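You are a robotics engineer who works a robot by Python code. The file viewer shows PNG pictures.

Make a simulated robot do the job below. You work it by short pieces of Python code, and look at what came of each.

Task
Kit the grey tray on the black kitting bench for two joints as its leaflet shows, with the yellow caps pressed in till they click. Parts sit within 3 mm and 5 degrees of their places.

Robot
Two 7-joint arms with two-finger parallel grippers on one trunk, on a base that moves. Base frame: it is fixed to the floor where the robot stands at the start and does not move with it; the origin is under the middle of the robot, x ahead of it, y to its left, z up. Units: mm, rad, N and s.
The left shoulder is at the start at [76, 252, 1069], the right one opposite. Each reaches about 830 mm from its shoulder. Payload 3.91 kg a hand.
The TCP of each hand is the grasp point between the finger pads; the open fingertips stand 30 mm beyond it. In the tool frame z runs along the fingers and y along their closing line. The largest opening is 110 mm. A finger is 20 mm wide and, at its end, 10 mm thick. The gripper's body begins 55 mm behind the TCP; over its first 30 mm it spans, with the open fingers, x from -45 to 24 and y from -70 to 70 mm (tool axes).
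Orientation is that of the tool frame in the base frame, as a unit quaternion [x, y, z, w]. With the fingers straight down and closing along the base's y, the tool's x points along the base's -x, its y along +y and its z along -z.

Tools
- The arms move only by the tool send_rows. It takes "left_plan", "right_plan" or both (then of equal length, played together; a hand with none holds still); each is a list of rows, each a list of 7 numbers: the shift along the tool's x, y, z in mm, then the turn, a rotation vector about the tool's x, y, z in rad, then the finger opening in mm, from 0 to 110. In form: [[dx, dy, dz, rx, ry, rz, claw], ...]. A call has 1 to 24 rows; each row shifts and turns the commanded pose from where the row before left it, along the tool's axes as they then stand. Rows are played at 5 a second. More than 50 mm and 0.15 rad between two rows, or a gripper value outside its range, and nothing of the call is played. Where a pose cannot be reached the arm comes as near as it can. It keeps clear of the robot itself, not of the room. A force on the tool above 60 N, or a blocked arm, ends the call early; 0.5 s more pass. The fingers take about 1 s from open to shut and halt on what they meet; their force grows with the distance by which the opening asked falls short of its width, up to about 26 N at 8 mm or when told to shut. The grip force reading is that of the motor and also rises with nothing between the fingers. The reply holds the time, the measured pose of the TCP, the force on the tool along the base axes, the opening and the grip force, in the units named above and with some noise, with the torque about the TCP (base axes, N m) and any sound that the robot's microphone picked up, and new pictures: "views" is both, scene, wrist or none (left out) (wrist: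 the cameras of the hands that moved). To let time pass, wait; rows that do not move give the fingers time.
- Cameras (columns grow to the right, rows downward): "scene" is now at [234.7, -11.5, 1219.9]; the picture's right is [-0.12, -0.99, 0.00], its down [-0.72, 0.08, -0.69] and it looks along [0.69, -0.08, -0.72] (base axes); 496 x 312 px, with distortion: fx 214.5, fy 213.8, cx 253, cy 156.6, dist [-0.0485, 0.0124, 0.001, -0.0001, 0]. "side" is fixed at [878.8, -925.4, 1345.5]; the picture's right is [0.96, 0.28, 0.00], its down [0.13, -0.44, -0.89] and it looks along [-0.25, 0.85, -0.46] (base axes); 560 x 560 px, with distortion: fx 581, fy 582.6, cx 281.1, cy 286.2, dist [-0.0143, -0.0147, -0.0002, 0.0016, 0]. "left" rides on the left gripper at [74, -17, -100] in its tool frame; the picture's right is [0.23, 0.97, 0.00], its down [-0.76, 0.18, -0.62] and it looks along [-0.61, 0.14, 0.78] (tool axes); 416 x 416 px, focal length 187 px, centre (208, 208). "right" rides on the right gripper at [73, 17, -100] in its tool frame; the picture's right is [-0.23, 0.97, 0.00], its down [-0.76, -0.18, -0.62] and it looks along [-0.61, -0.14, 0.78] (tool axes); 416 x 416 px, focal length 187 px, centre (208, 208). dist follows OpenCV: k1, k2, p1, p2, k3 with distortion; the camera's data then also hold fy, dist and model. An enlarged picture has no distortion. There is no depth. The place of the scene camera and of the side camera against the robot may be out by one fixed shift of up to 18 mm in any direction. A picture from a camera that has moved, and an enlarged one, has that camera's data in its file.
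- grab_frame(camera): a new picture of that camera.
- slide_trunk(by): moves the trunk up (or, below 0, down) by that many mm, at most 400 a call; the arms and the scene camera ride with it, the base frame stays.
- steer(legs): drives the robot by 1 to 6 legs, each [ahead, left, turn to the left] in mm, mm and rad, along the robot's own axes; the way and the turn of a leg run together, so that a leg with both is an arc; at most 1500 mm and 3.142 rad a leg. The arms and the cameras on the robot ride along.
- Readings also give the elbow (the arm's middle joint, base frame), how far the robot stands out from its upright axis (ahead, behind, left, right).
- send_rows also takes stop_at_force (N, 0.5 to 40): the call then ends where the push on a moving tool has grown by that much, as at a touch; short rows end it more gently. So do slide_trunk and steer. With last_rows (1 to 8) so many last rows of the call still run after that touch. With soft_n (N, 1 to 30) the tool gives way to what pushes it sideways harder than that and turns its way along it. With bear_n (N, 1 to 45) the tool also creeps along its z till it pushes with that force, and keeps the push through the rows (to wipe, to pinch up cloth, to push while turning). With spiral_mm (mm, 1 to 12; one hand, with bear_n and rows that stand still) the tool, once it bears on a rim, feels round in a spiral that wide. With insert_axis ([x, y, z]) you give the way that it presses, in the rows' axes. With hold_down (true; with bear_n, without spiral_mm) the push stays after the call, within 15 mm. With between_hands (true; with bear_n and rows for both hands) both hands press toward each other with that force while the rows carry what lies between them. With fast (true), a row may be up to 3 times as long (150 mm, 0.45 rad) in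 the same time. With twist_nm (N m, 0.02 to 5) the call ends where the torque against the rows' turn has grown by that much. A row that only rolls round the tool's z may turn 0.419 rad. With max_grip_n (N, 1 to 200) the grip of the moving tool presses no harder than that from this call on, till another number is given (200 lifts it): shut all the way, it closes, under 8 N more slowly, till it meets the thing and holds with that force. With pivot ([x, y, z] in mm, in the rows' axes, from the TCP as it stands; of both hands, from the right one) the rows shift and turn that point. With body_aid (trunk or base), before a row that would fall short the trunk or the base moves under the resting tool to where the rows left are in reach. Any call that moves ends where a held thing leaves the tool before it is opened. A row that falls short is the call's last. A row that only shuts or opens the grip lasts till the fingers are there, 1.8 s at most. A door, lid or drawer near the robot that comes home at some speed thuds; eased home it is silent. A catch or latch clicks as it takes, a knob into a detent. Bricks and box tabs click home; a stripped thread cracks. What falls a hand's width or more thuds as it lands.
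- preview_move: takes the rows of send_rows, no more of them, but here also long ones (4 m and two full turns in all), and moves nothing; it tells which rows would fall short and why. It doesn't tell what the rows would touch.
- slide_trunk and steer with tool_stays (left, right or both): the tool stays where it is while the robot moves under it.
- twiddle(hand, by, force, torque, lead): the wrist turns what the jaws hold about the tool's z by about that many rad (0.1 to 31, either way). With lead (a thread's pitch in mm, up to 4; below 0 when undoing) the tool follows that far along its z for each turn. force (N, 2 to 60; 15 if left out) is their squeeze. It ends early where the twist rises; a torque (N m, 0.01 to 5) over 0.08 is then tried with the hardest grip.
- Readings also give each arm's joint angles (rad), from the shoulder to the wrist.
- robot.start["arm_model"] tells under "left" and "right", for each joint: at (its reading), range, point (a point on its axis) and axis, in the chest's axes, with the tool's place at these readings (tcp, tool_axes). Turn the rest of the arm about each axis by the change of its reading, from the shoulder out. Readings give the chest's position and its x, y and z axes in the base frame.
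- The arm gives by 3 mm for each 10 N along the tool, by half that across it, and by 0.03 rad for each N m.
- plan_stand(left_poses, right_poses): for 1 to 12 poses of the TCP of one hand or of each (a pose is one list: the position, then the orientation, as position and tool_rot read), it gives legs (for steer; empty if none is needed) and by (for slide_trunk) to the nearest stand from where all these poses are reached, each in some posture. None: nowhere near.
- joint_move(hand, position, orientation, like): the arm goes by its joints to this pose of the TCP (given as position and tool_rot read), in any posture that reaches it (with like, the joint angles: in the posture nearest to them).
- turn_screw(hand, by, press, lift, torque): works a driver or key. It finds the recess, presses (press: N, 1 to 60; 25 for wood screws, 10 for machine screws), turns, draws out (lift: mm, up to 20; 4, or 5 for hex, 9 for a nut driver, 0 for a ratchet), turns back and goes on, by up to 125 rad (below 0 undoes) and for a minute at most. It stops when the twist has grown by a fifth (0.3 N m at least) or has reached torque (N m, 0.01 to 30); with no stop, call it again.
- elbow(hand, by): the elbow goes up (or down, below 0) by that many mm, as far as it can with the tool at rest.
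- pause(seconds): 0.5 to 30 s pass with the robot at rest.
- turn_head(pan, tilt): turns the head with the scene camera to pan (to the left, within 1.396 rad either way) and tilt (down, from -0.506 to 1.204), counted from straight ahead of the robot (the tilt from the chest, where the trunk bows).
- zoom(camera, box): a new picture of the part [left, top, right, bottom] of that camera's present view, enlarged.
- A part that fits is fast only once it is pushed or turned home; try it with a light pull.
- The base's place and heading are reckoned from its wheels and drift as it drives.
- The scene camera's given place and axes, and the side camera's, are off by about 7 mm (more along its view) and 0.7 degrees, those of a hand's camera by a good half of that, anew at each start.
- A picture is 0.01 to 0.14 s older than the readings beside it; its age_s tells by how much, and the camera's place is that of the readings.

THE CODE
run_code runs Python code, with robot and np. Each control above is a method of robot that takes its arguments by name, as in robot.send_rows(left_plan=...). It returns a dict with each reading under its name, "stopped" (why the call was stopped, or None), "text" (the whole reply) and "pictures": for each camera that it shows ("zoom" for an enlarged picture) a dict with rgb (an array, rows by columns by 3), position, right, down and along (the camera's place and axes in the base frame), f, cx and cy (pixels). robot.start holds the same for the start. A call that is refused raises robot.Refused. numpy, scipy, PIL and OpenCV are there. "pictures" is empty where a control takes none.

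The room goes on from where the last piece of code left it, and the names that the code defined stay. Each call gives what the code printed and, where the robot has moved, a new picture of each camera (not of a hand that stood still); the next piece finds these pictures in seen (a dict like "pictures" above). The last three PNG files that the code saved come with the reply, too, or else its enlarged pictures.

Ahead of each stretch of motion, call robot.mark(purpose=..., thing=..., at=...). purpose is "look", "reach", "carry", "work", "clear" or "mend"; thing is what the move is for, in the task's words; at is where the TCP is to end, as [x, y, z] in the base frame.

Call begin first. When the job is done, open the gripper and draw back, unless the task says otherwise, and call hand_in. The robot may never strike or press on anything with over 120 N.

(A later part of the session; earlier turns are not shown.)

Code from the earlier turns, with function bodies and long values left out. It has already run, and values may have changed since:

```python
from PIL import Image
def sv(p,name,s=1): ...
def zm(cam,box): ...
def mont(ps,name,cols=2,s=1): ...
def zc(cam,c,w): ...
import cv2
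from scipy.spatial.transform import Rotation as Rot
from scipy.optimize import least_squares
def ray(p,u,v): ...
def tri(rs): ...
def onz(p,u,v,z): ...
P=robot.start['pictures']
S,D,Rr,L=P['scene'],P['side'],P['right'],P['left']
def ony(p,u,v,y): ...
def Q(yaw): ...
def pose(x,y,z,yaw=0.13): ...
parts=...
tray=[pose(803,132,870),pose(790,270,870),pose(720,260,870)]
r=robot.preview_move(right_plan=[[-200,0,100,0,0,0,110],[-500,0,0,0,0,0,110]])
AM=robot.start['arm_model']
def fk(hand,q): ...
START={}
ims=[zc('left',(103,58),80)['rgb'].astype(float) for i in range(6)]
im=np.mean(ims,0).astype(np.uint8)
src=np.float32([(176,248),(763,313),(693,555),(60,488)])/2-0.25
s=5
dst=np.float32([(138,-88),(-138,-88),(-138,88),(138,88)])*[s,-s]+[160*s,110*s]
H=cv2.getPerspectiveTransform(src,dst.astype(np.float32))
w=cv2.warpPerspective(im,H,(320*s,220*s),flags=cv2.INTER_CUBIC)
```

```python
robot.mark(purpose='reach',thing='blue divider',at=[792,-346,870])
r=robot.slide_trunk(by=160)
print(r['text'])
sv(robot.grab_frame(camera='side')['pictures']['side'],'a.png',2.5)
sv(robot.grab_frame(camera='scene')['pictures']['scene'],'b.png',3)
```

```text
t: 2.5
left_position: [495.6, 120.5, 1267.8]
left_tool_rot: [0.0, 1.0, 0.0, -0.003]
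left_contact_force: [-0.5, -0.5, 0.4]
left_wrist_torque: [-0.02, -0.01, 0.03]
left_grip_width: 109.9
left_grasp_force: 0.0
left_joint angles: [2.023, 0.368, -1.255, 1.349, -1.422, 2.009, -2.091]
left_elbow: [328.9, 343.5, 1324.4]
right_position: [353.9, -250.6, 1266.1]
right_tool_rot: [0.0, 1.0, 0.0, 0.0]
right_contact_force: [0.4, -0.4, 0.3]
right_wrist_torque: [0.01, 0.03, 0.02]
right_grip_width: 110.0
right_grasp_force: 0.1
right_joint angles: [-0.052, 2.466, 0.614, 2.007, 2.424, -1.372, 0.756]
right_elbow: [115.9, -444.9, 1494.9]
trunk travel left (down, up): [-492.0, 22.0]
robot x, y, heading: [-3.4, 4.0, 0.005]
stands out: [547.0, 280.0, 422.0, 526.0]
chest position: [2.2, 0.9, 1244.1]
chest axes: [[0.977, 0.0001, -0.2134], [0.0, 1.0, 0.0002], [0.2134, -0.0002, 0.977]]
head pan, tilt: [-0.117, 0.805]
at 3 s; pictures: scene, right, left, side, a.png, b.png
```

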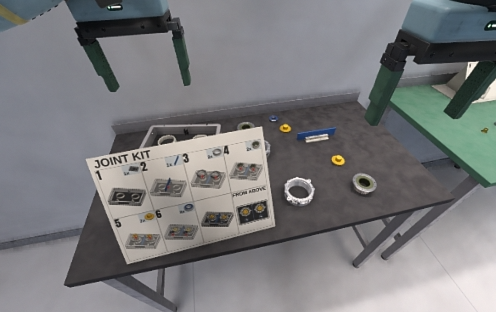

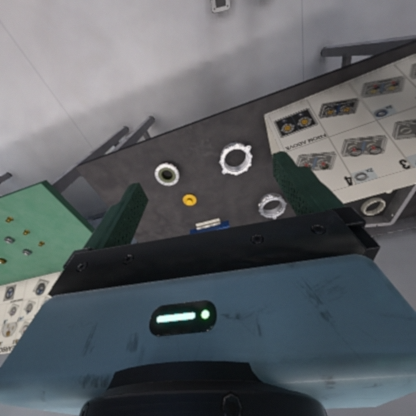

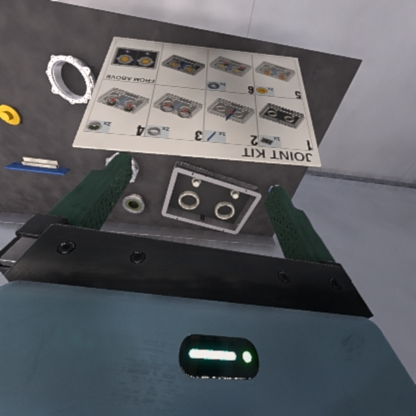

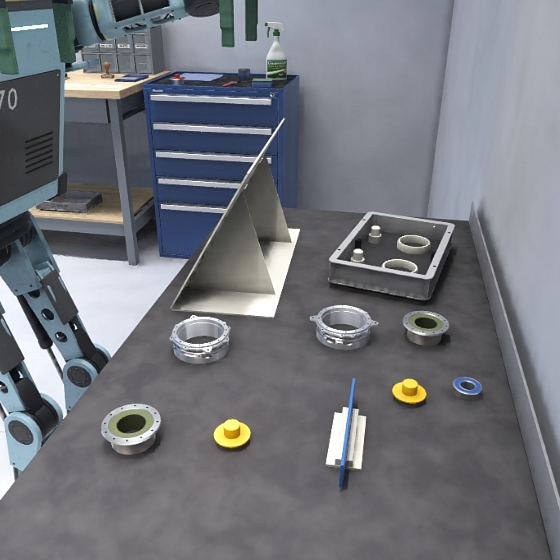

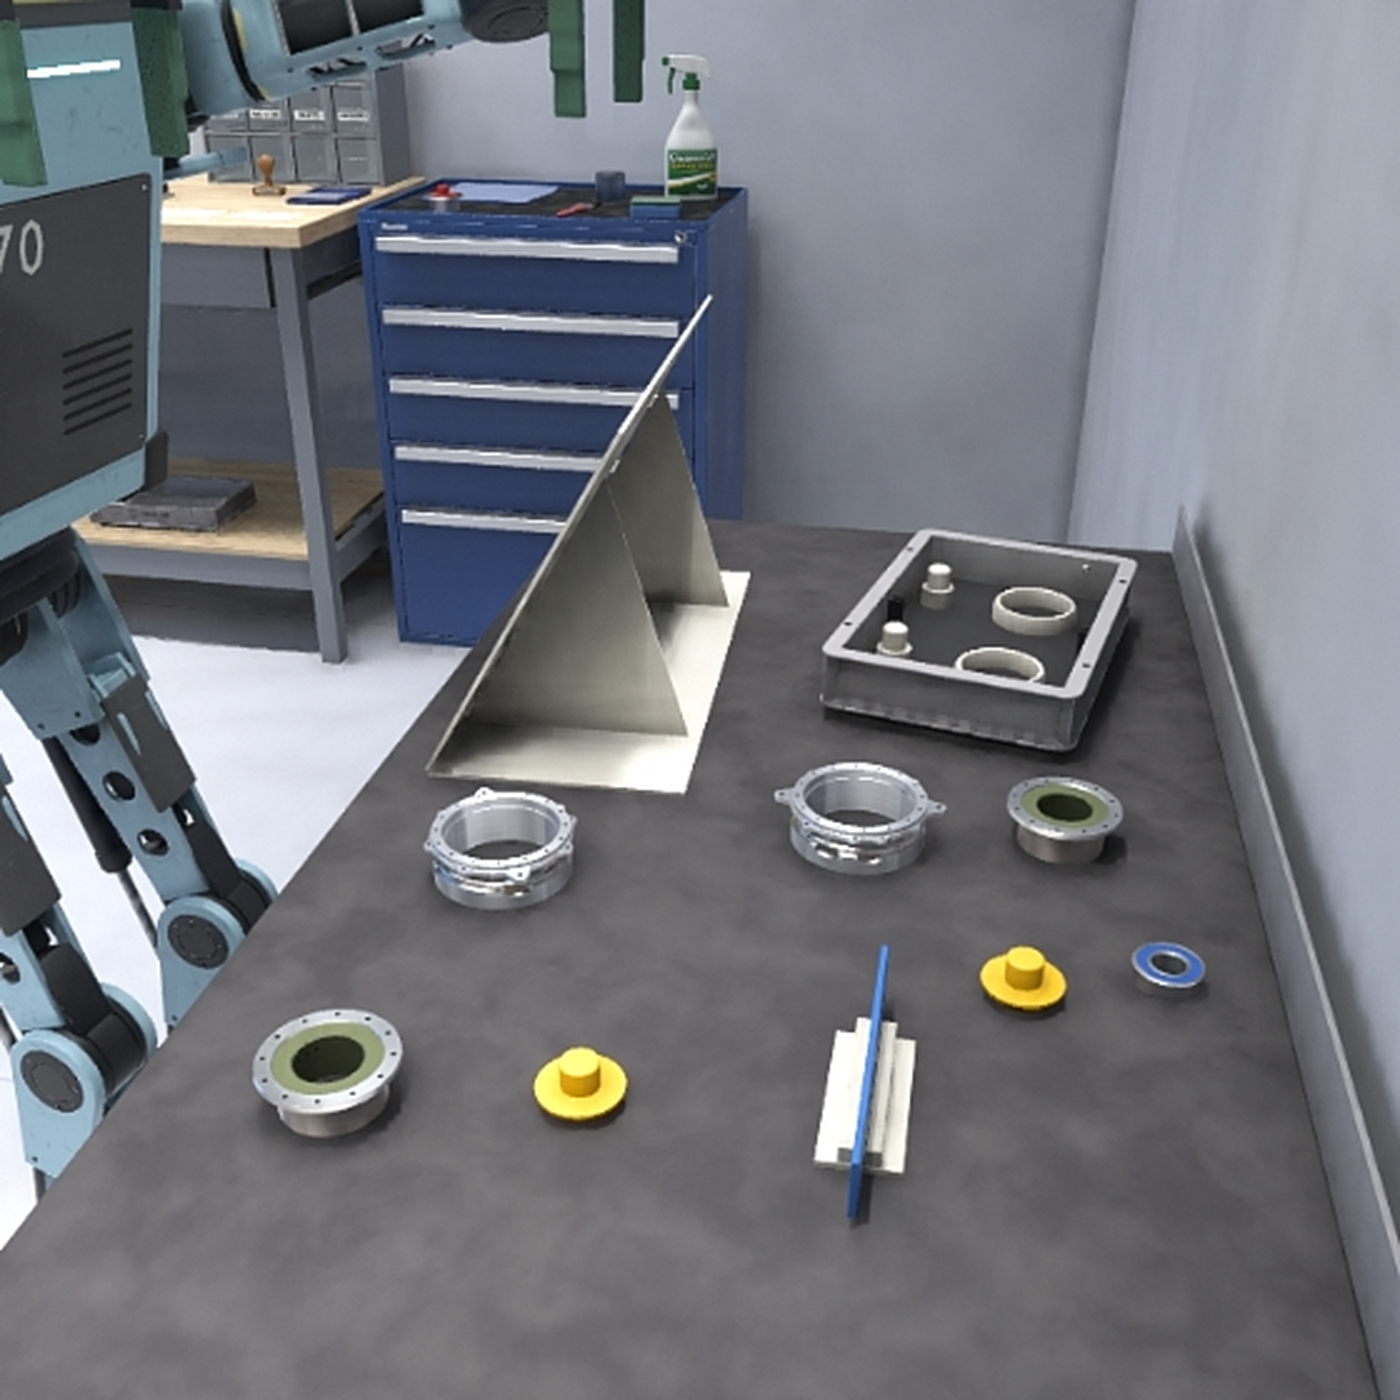

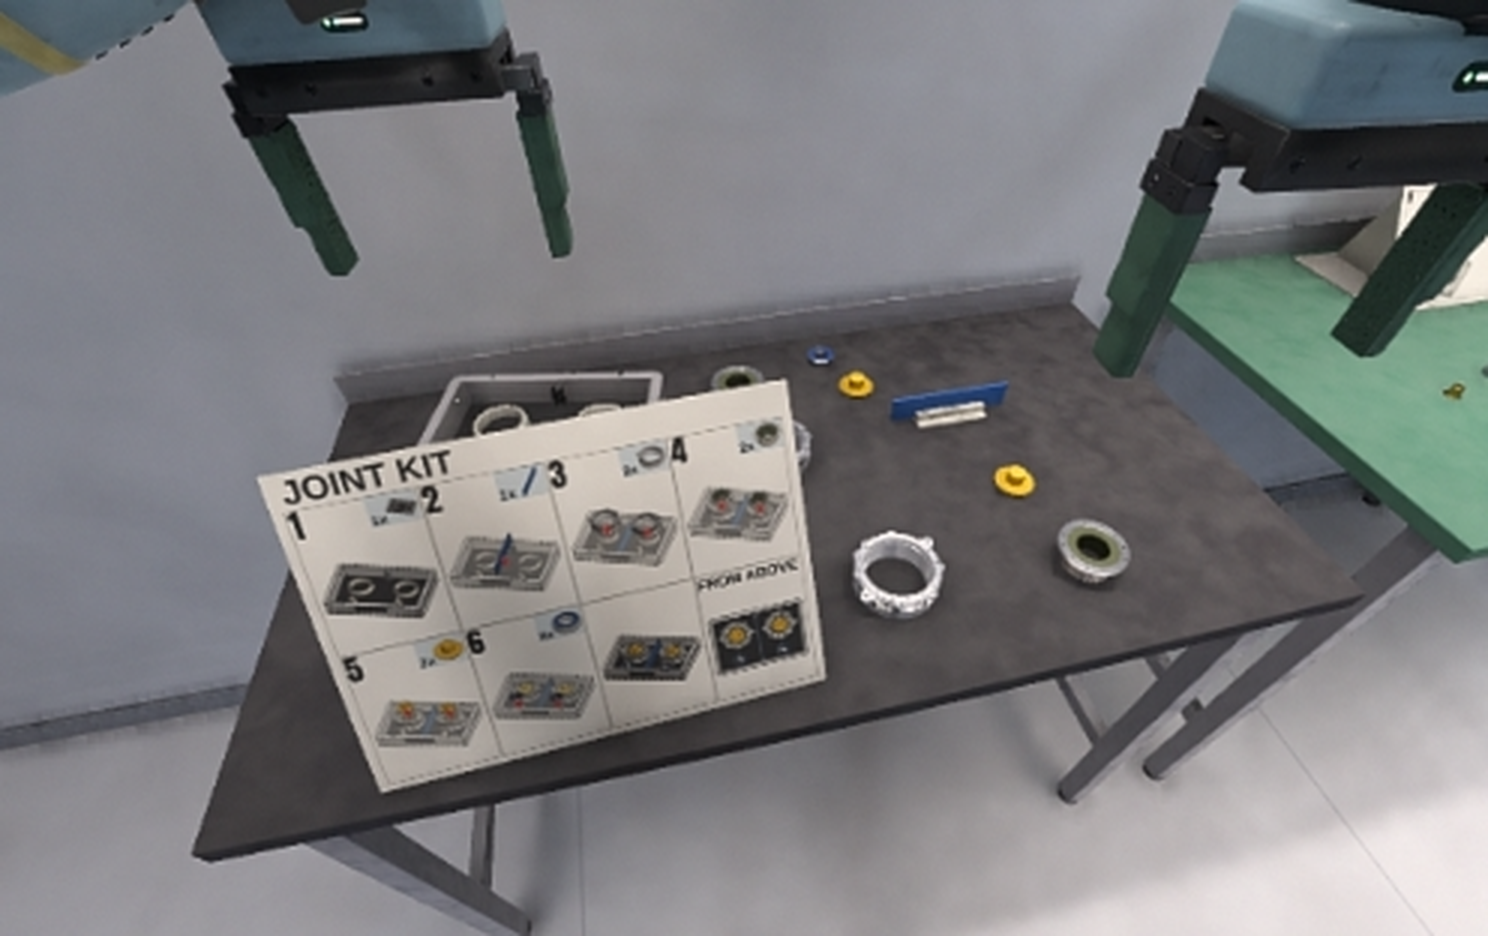

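```python
last=r
Z={}
Z['tray_l']=zc('left',(222,198),135)
Z['b2_l']=zc('left',(268,190),70)
Z['tray_d']=zc('side',(393,255),140)
Z['body_d']=zm('side',[0,100,240,340])
mont([Z['tray_l'],Z['b2_l']],'a.png',2,2)
mont([Z['body_d'],zm('side',[140,30,300,130])],'b.png',2,1.5)
```

```text
at 3 s; pictures: a.png, b.png
```

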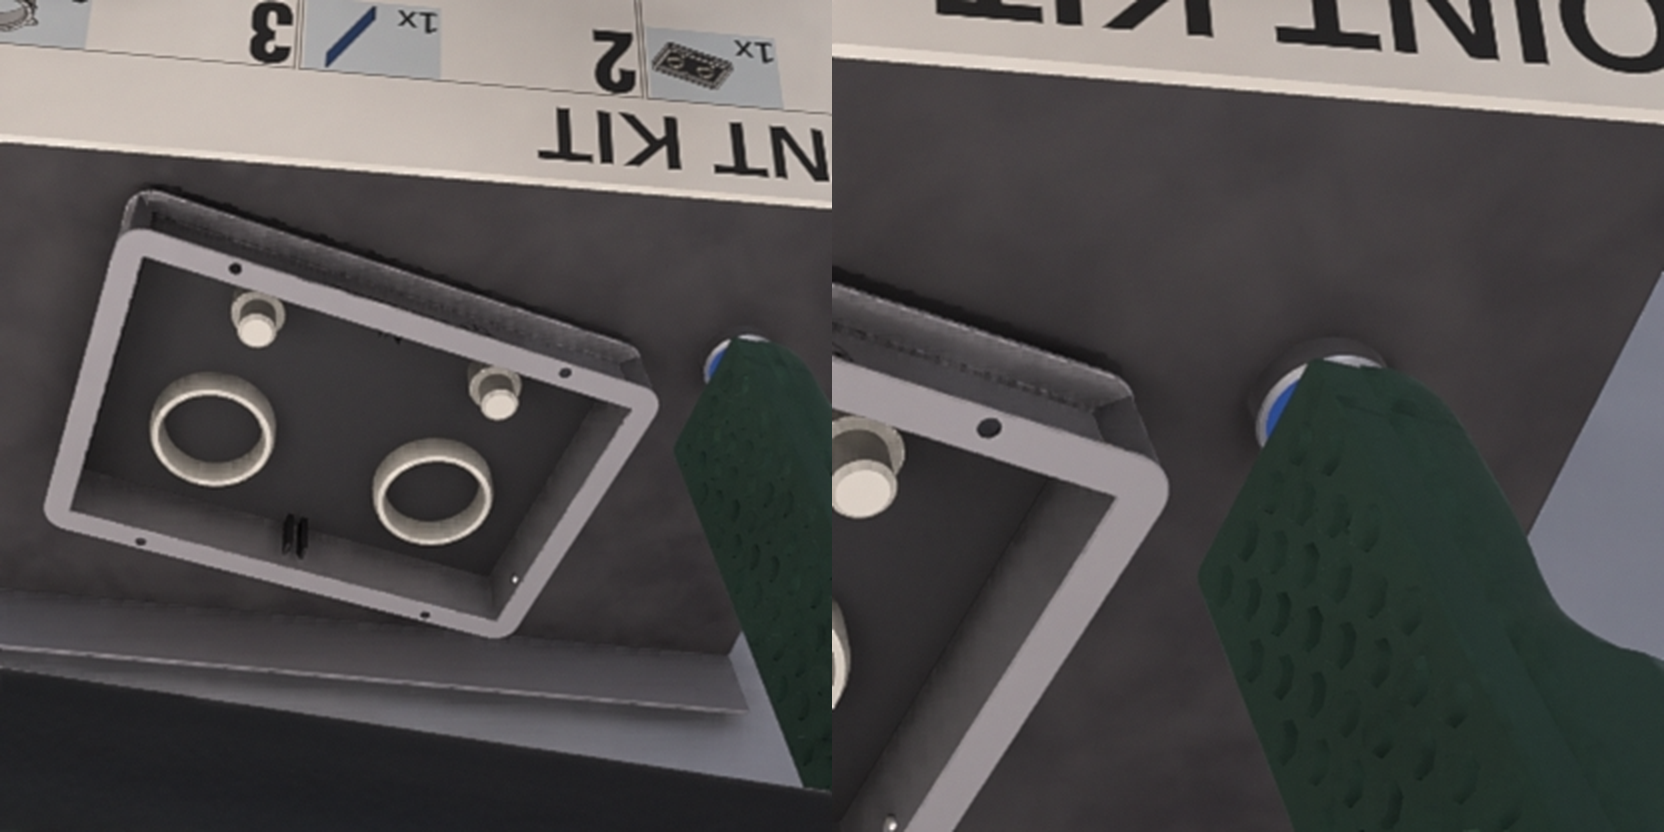

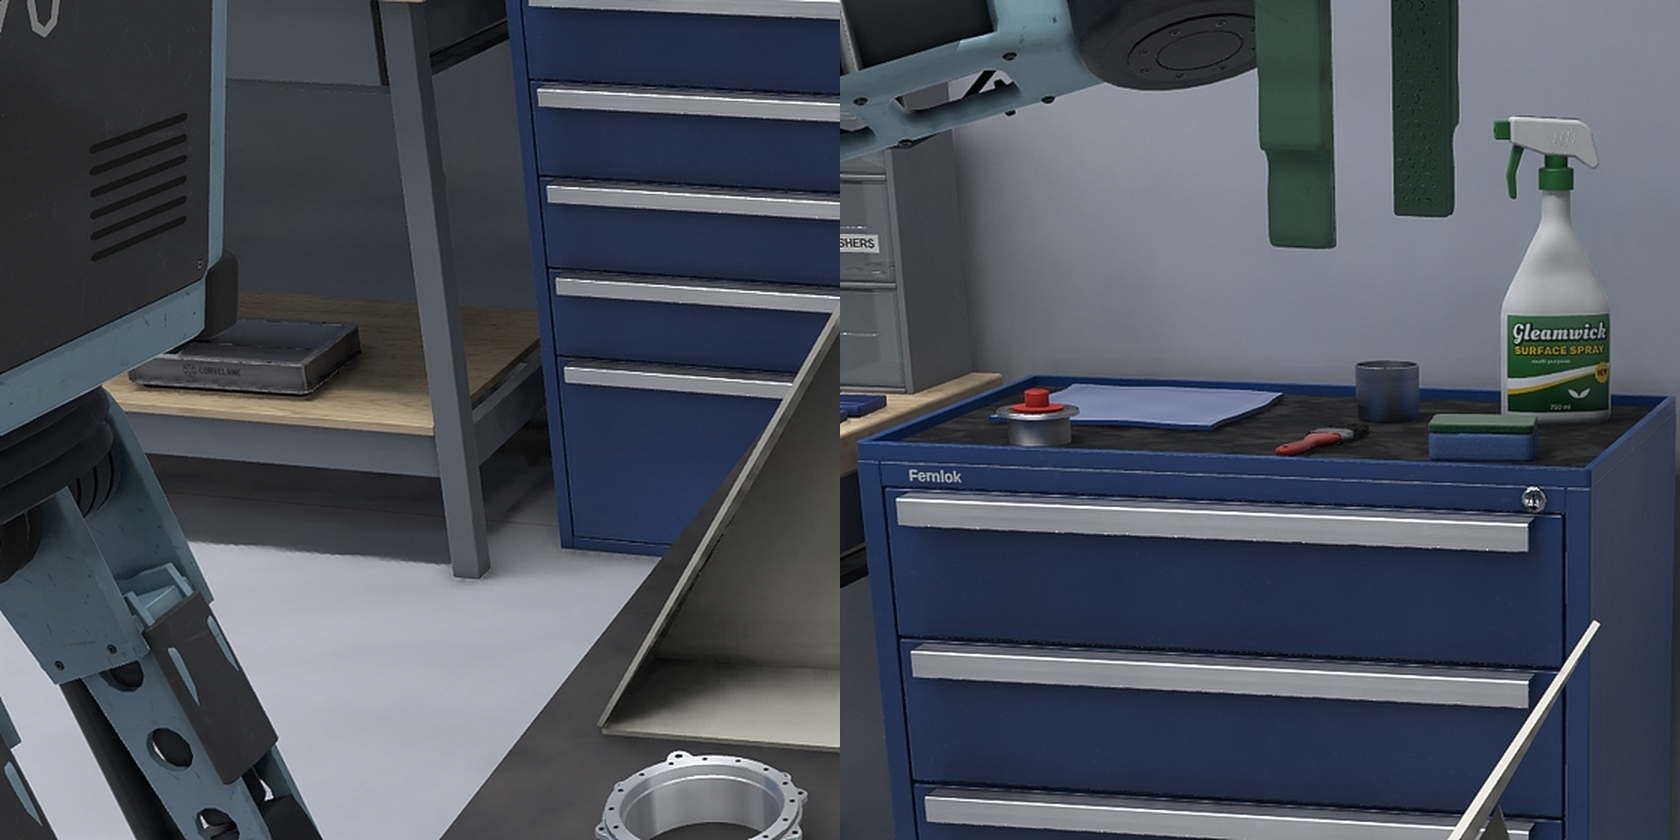

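```python
Z['tips_d']=zm('side',[140,30,300,130])
Z['parts_l']=zm('left',[0,40,180,220])
Z['parts_r']=zm('right',[140,110,300,270])
Z['parts_s']=zm('scene',[225,105,390,209])
Z['leaf_s']=zm('scene',[60,110,300,290])
Z['leaf_l']=zm('left',[220,30,380,190])
Z['parts_d']=zm('side',[90,290,290,490])
Z['parts2_d']=zm('side',[295,290,495,490])
Z['leaf_d']=zm('side',[130,110,340,320])
mont([Z['parts_l'],Z['parts_r'],Z['leaf_l']],'a.png',2,2)
mont([Z['parts_s'],Z['leaf_s']],'b.png',1,3)
mont([Z['parts_d'],Z['parts2_d'],Z['leaf_d']],'c.png',2,1.5)
```

```text
at 3 s; pictures: a.png, b.png, c.png
```

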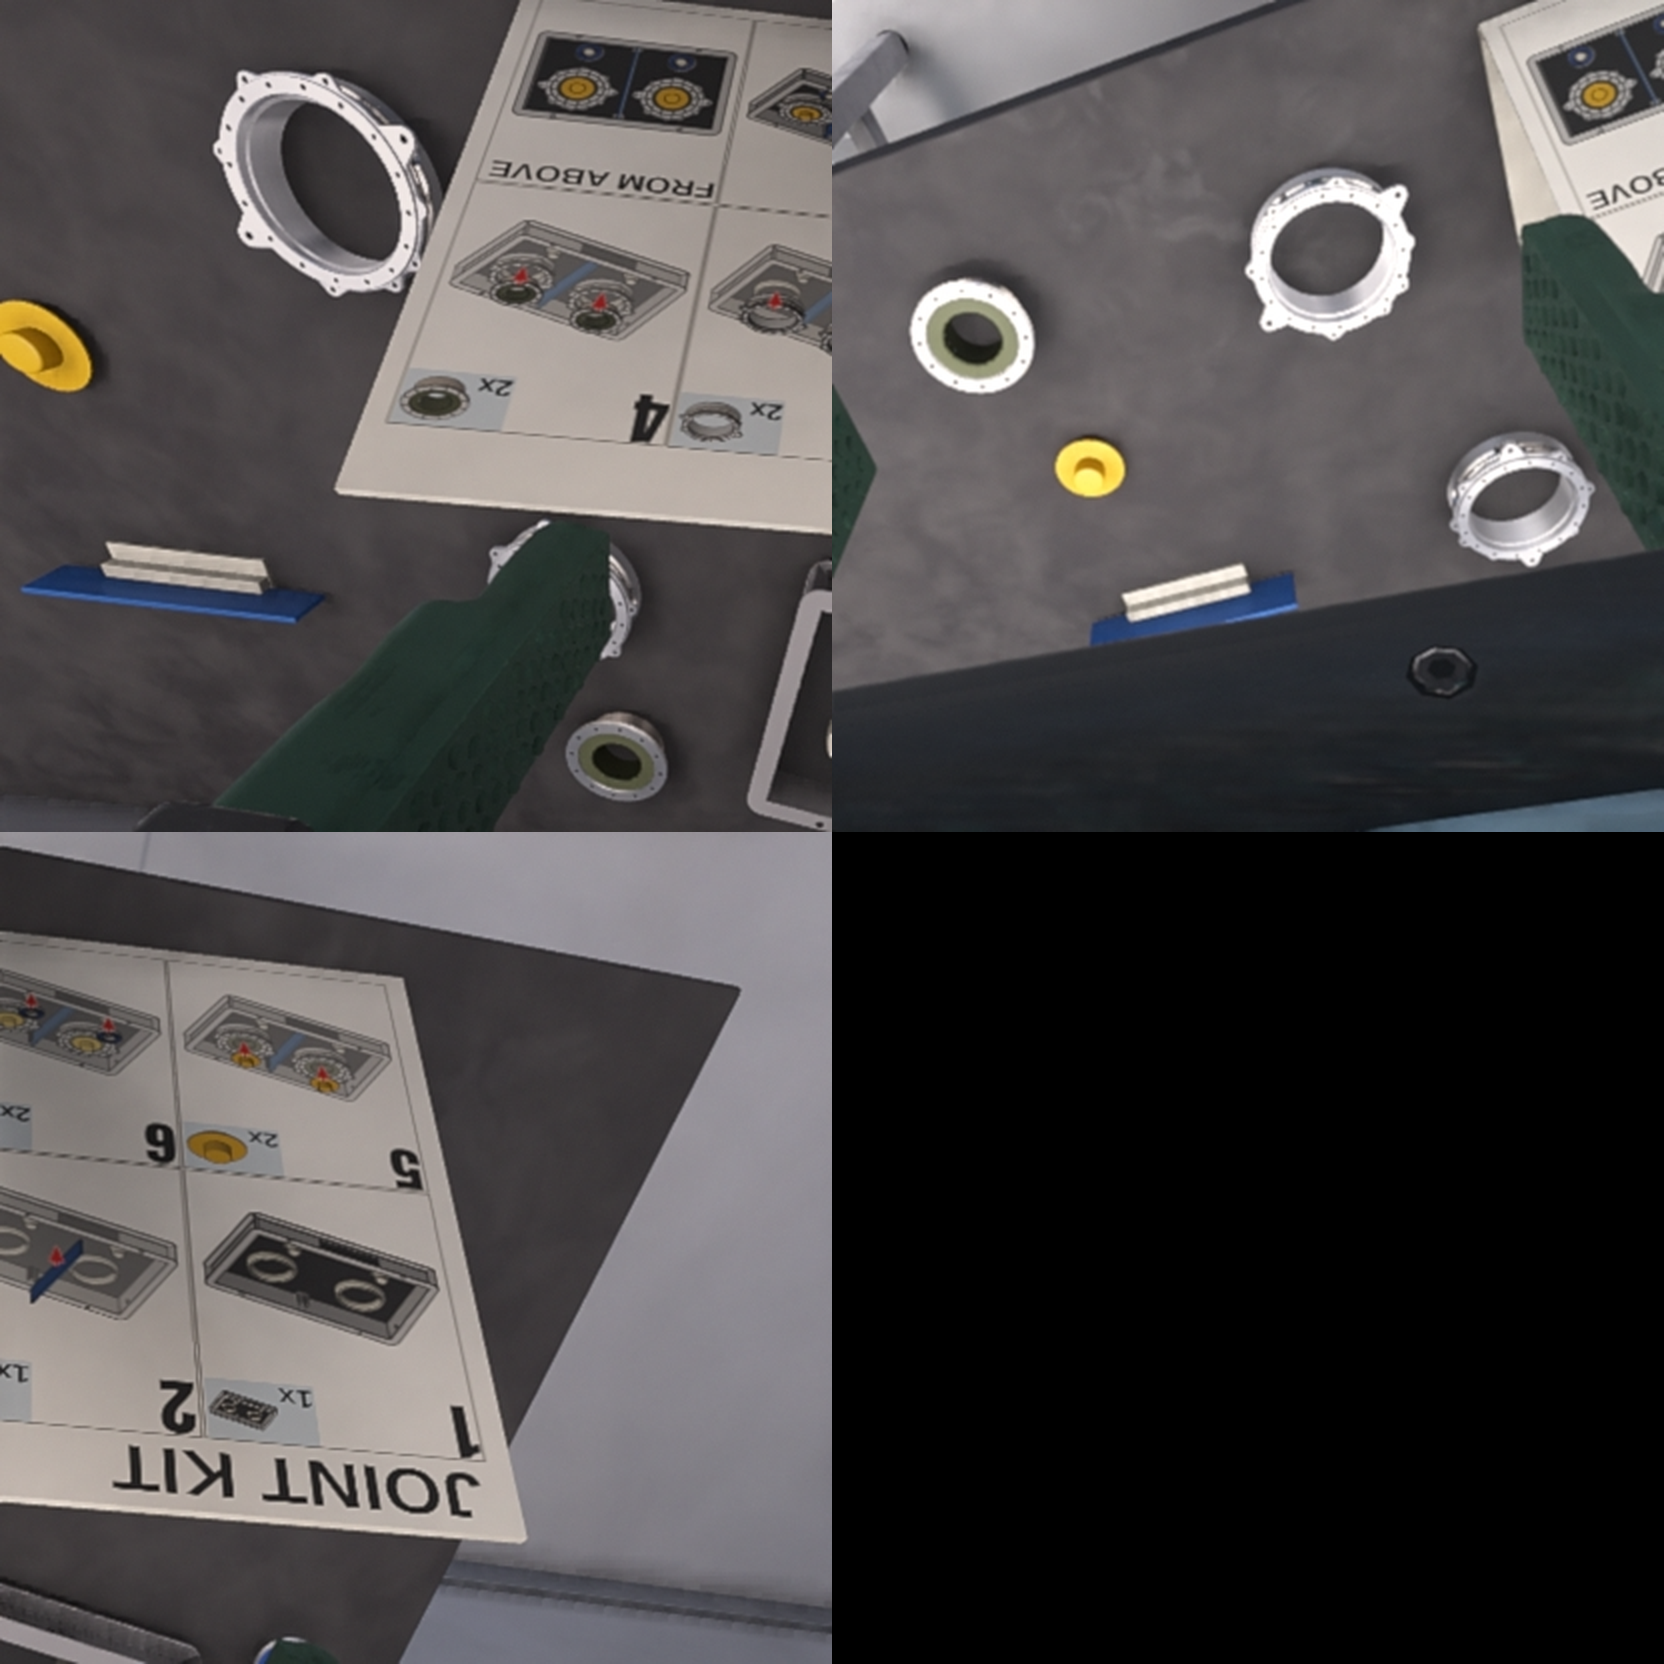

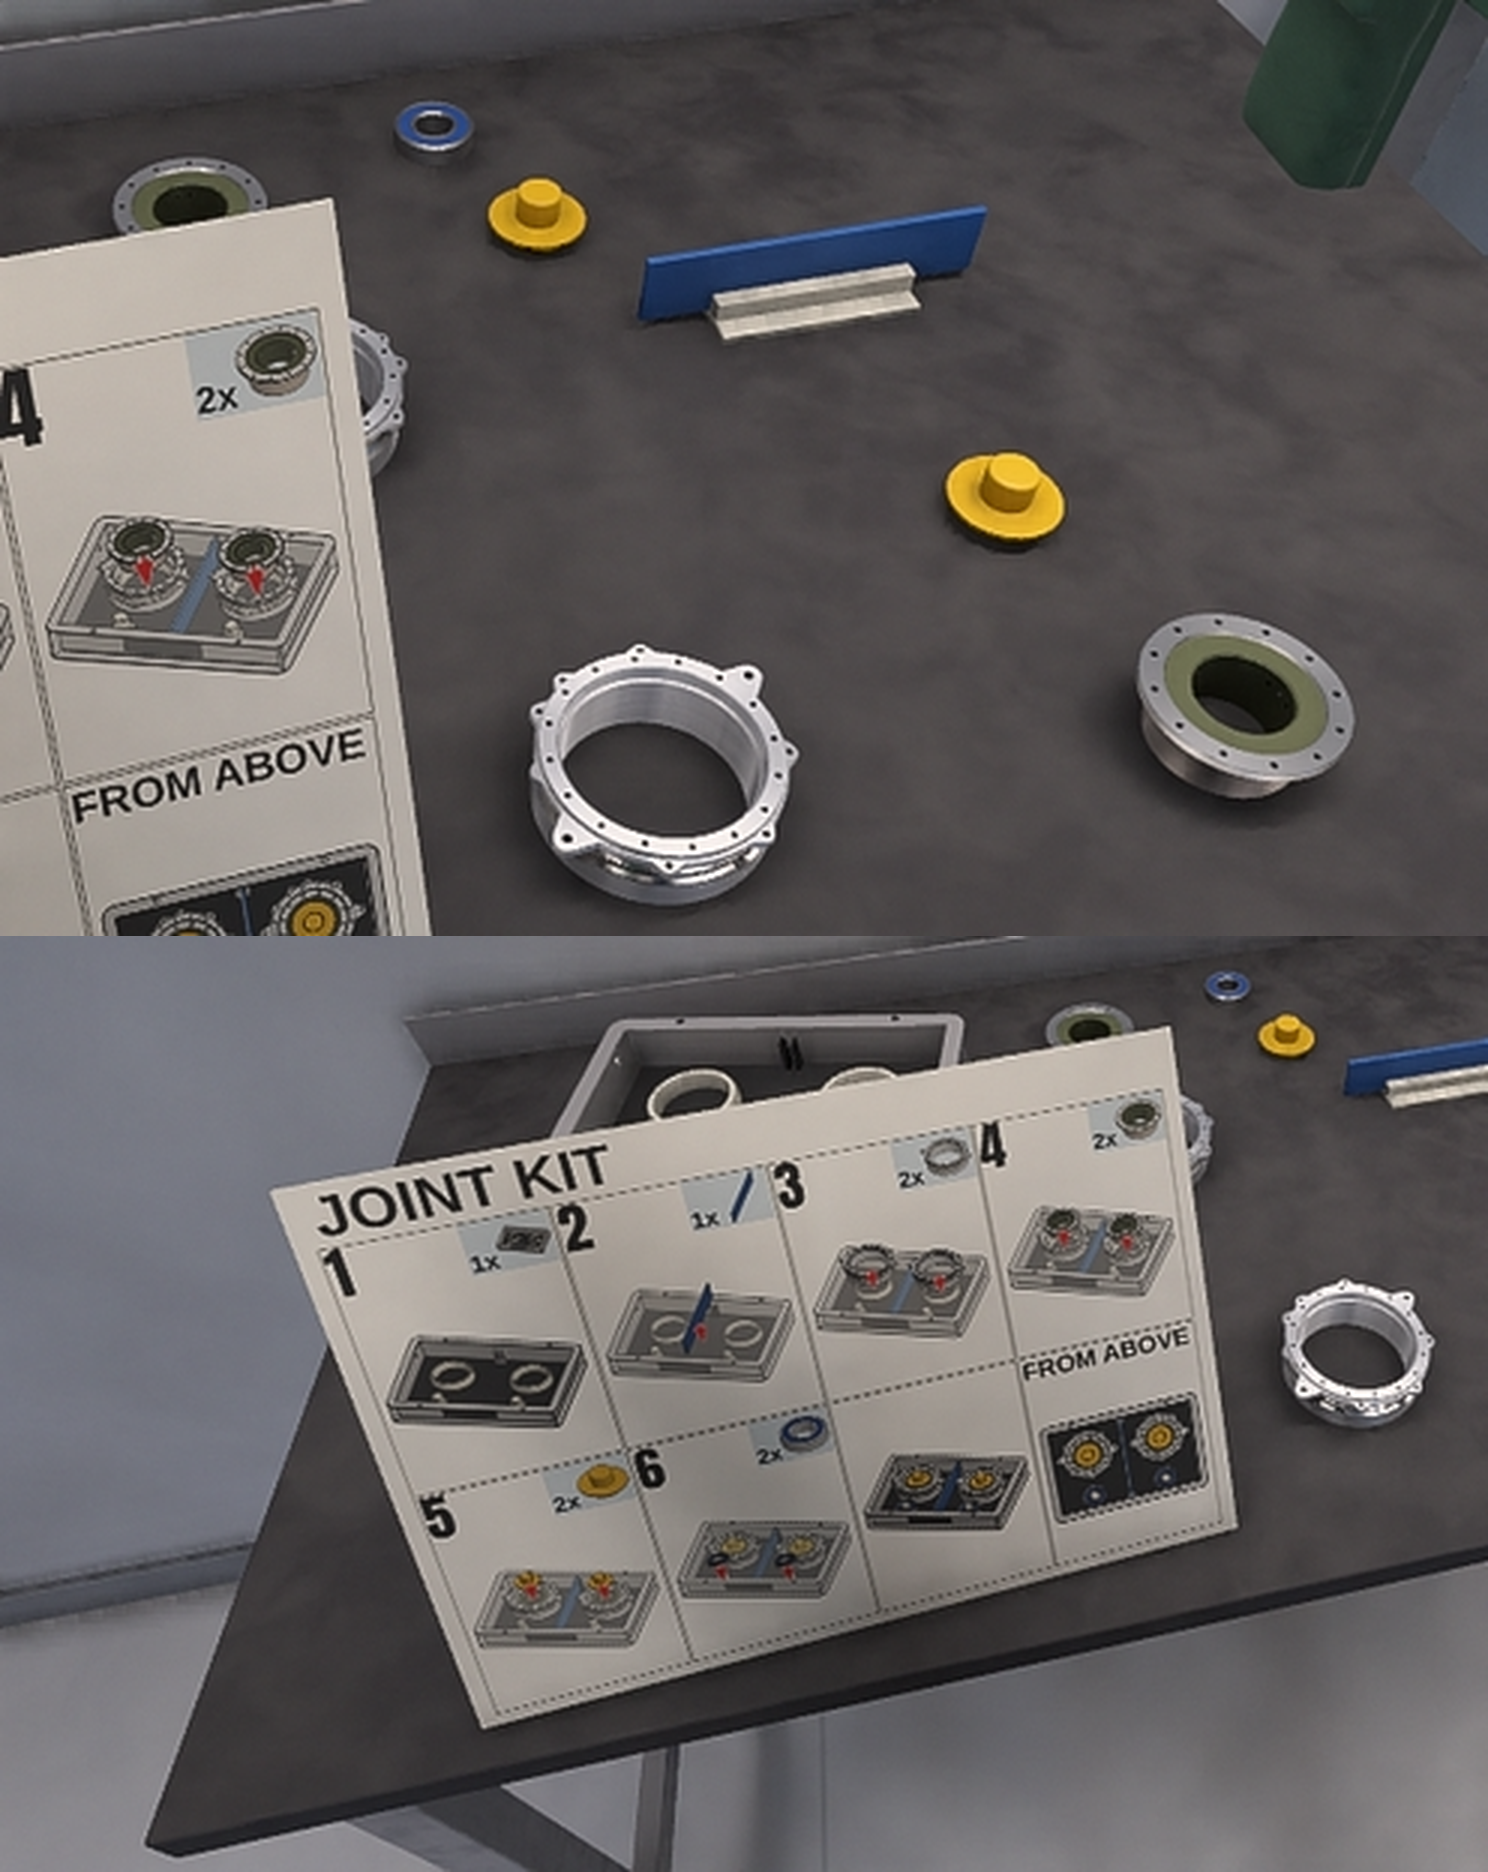

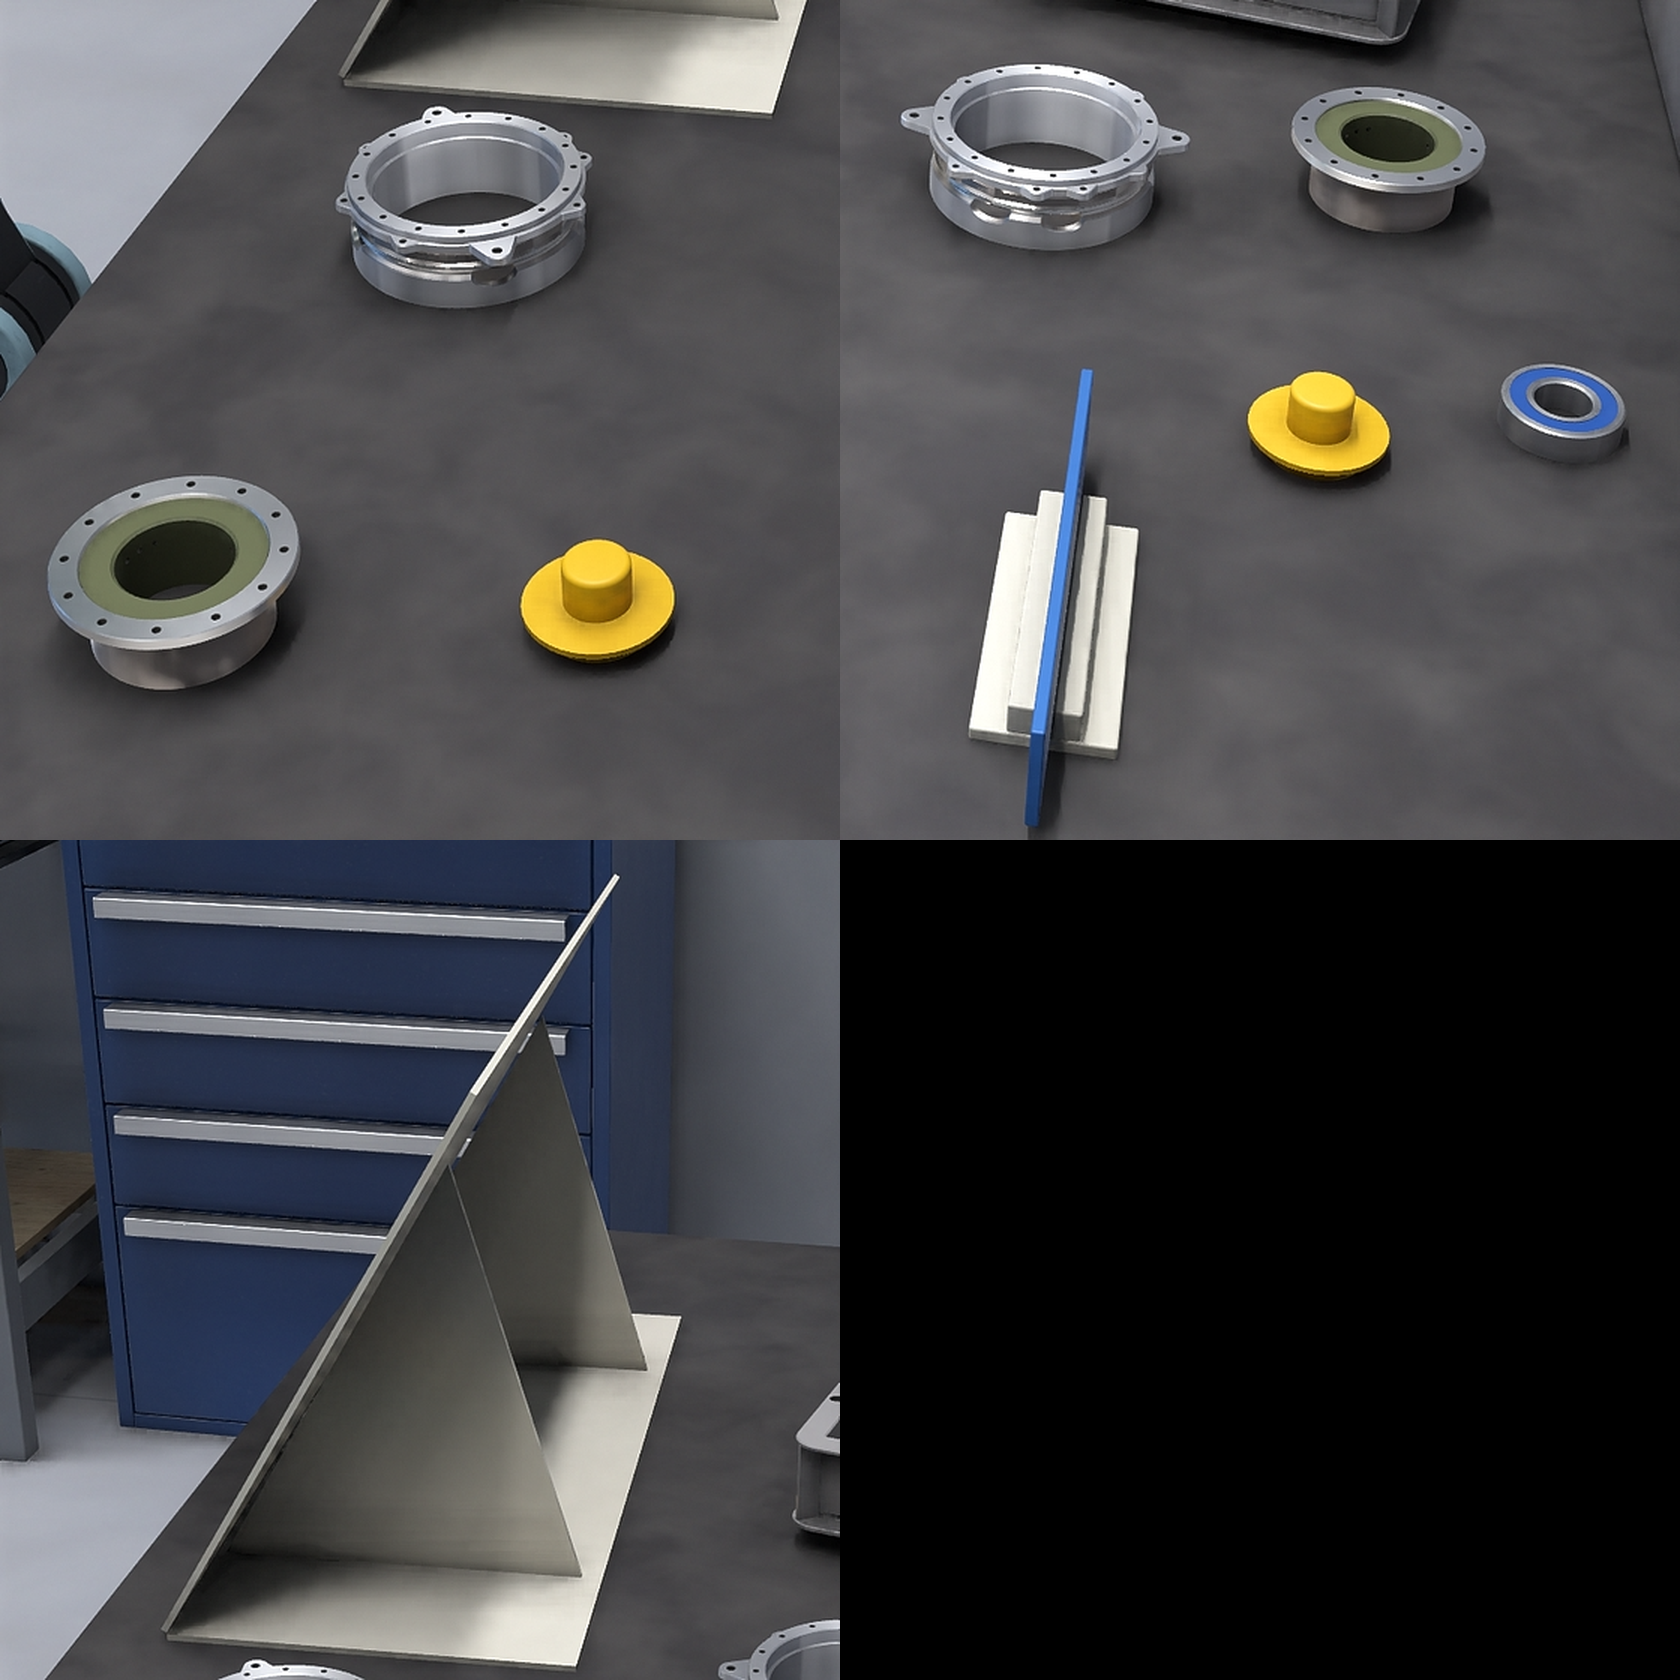

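```python
CAL={c:np.zeros(6) for c in('scene','side','left','right')}
for k in Z: Z[k]['cam']={'l':'left','r':'right','d':'side','s':'scene'}[k[-1]]
for k in P: P[k]['cam']=k
def campose(p,cal=None):
    c=(cal or CAL)[p['cam']]
    R=np.array([p['right'],p['down'],p['along']]).T
    U,_,Vt=np.linalg.svd(R);R=U@Vt
    return np.array(p['position'])+R@c[:3],R@cv2.Rodrigues(np.array(c[3:6],float))[0]
def proj(p,X,cal=None):
    o,R=campose(p,cal);Y=(np.atleast_2d(X)-o)@R
    x=Y[:,0]/Y[:,2];y=Y[:,1]/Y[:,2]
    if p.get('dist') is not None:
        k1,k2,p1,p2,k3=p['dist'];r2=x*x+y*y;g=1+k1*r2+k2*r2*r2
        x,y=x*g+2*p1*x*y+p2*(r2+2*x*x),y*g+p1*(r2+2*y*y)+2*p2*x*y
    return np.c_[p['f']*x+p['cx'],p.get('fy',p['f'])*y+p['cy']]
def ray(p,u,v):
    fy=p.get('fy',p['f'])
    if p.get('dist') is not None:
        K=np.array([[p['f'],0,p['cx']],[0,fy,p['cy']],[0,0,1]])
        x,y=cv2.undistortPoints(np.array([[[u,v]]],float),K,np.array(p['dist']))[0,0]
    else: x,y=(u-p['cx'])/p['f'],(v-p['cy'])/fy
    o,R=campose(p);d=R@[x,y,1];return o,d/np.linalg.norm(d)
OBS=[]
def add(p,s,off,sig=1,**kw):
    for k,(u,v) in kw.items(): OBS.append((k,p,np.array([(u-off[0])/s,(v-off[1])/s]),sig))
add(Z['parts_l'],2,(0,0),eA1=(404,139),eA2=(250,237),capA=(24,352),TR=(336,488),divL=(296,621),divR=(22,589),gearB=(615,763))
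add(Z['parts_r'],2,(832,0),eA1=(1400,193),eA2=(1269,323),capA=(1089,478),gearA=(972,338),BR=(1479,23),eB1=(1511,450),eB2=(1532,559))
add(Z['leaf_l'],2,(0,832),BL=(403,978),TL=(527,1536),tabFL=(741,990))
add(Z['tray_l'],2,(0,0),hFR=(235,268),hFL=(565,373),hBR=(140,541),hBL=(425,615),pegR=(256,332),pegL=(499,405))
add(Z['tray_d'],1.5,(0,0),hFR=(96,388),hFL=(245,208),hBR=(668,486),hBL=(757,286),pegR=(210,396),pegL=(315,254))
add(Z['parts_s'],3,(0,0),eA1=(567,838),eA2=(749,675),capA=(1014,470),capB=(540,189),gearA=(1244,694),TR=(331,198),divL=(647,259),divR=(986,207),bear1=(434,124))
add(Z['leaf_s'],3,(0,936),TL=(271,1191),TR=(1170,1026),BL=(483,1728),BR=(1238,1527),tabFL=(146,1842),hBL=(681,1021),hBR=(895,1018))
add(Z['parts_d'],1.5,(0,0),eA1=(437,112),eA2=(497,250),capA=(597,562),gearA=(176,555),BR=(339,77))
add(Z['parts2_d'],1.5,(840,0),eB1=(914,116),eB2=(1177,138),gearB=(1388,134),capB=(1323,391),bear1=(1564,398),divL=(1087,370),divR=(1038,732))
add(Z['leaf_d'],1.5,(0,840),TL=(616,875),TR=(471,1092),BR=(163,1630))
add(P['left'],1,(0,0),1.0,BR=(74,26),BL=(334,56),TL=(387,229))
add(P['right'],3,(0,0),1.0,BR=(846,393),gearA=(471,609),capA=(557,695))
add(P['scene'],3,(0,0),1.0,BR=(869,686),TR=(817,221),BL=(195,861),capA=(1108,408),gearA=(1229,505))
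# fixed points: fingertips of the left hand
lp=np.array(last['left_position']);lR=Rot.from_quat(last['left_tool_rot']).as_matrix()
FIX=[(lp+lR@[0,-65,30],Z['tips_d'],np.array([(1304-840)/1.5,247/1.5]),2),(lp+lR@[0,55,30],Z['tips_d'],np.array([(1421-840)/1.5,216/1.5]),2)]
lp=np.array(robot.start['left_position']);lR=Rot.from_quat(robot.start['left_tool_rot']).as_matrix()
FIX+=[(lp+lR@[0,-65,30],P['side'],np.array([576,347])/2.5,.7),(lp+lR@[0,55,30],P['side'],np.array([629,312])/2.5,.7)]
lp=np.array(robot.start['right_position']);lR=Rot.from_quat(robot.start['right_tool_rot']).as_matrix()
FIX+=[(lp+lR@[0,-65,30],P['side'],np.array([74,493])/2.5,1),(lp+lR@[0,55,30],P['side'],np.array([205,432])/2.5,1)]
names=sorted({o[0] for o in OBS})
X0={n:tri([ray(p,*uv) for k,p,uv,s in OBS if k==n])[0] for n in names}
cams=list(CAL)
def res(x):
    cal={c:x[6*i:6*i+6] for i,c in enumerate(cams)}
    X={n:x[24+3*i:27+3*i] for i,n in enumerate(names)}
    r=[(proj(p,X[k],cal)[0]-uv)/s for k,p,uv,s in OBS]+[(proj(p,Xf,cal)[0]-uv)/s for Xf,p,uv,s in FIX]
    for c in cams:
        st,sr=(12,.012) if c in('scene','side') else (3,.006)
        r+=[cal[c][:3]/st,cal[c][3:]/sr]
    r.append([(X['hFR'][2]-X[k][2])/.5 for k in('hFL','hBR','hBL')]+[(X['capA'][2]-X['capB'][2])/.5,(X['gearA'][2]-X['gearB'][2])/.5,(X['TL'][2]-X['TR'][2])/.5]+[(X['eA1'][2]-X[k][2])/.5 for k in('eA2','eB1','eB2')])
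    return np.concatenate(r)
sol=least_squares(res,np.r_[np.zeros(24),np.concatenate([X0[n] for n in names])],loss='soft_l1',x_scale='jac')
print(np.sqrt(np.mean(sol.fun**2)),np.abs(sol.fun).max())
for i,c in enumerate(cams): CAL[c]=sol.x[6*i:6*i+6].copy();print(c,CAL[c][:3],np.degrees(CAL[c][3:]))
W0={n:sol.x[24+3*i:27+3*i].copy() for i,n in enumerate(names)}
for n in names: print(n,W0[n])
print('bear2',onz(Z['b2_l'],(1335-832)/2,425/2,W0['bear1'][2]))
print('torso corner',[ony(Z['body_d'],237/1.5,325/1.5,y) for y in(120,150,180)])
print('torso top',[ony(Z['body_d'],226/1.5,0/1.5,y) for y in(120,150,180)])
print('thigh',[ony(Z['body_d'],275/1.5,740/1.5,y) for y in(120,150,180)])
print('hip',[ony(Z['body_d'],135/1.5,430/1.5,y) for y in(120,150,180)])
```

```text
0.5506732581879153 2.8202220895246057
scene [ 4.02 -7.14  4.  ] [-0.01 -0.82  0.51]
side [ 4.55 13.61 -4.21] [-0.35 -0.07 -0.18]
left [ 0.91  0.1  -1.35] [ 0.25  0.3  -0.16]
right [ 0.67  0.8  -5.93] [0.11 0.21 0.03]
BL [365.14 309.47 806.31]
BR [ 427.64 -107.07  805.35]
TL [ 514.24  331.56 1064.79]
TR [ 576.53  -83.23 1064.91]
bear1 [ 952.57 -195.4   811.1 ]
capA [ 657.32 -389.79  824.17]
capB [ 871.66 -233.71  824.24]
divL [ 794.83 -266.06  839.75]
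divR [ 811.61 -434.82  840.37]
eA1 [ 500.31 -160.29  829.71]
eA2 [ 563.21 -245.86  829.71]
eB1 [ 694.87 -103.87  829.64]
eB2 [799.61 -90.46 829.67]
gearA [ 532.49 -428.36  827.75]
gearB [880.19 -60.32 827.91]
hBL [901.02 281.91 857.31]
hBR [880.81 102.36 857.41]
hFL [712.64 303.56 857.55]
hFR [692.3  123.87 857.45]
pegL [743.28 277.95 852.48]
pegR [728.3  141.03 852.02]
tabFL [332.23 466.45 798.47]
bear2 [714.63 421.55 811.1 ]
torso corner [array([ 71.46, 120.  , 918.33]), array([ 48.27, 150.  , 906.45]), array([ 25.08, 180.  , 894.58])]
torso top [array([ 103.94,  120.  , 1121.79]), array([  81.67,  150.  , 1115.71]), array([  59.4 ,  180.  , 1109.63])]
thigh [array([ 41.4 , 120.  , 604.65]), array([ 17.35, 150.  , 583.84]), array([ -6.69, 180.  , 563.04])]
hip [array([-24.44, 120.  , 835.23]), array([-50.37, 150.  , 820.99]), array([-76.29, 180.  , 806.75])]
at 3 s; pictures: none, as the robot has not moved
```

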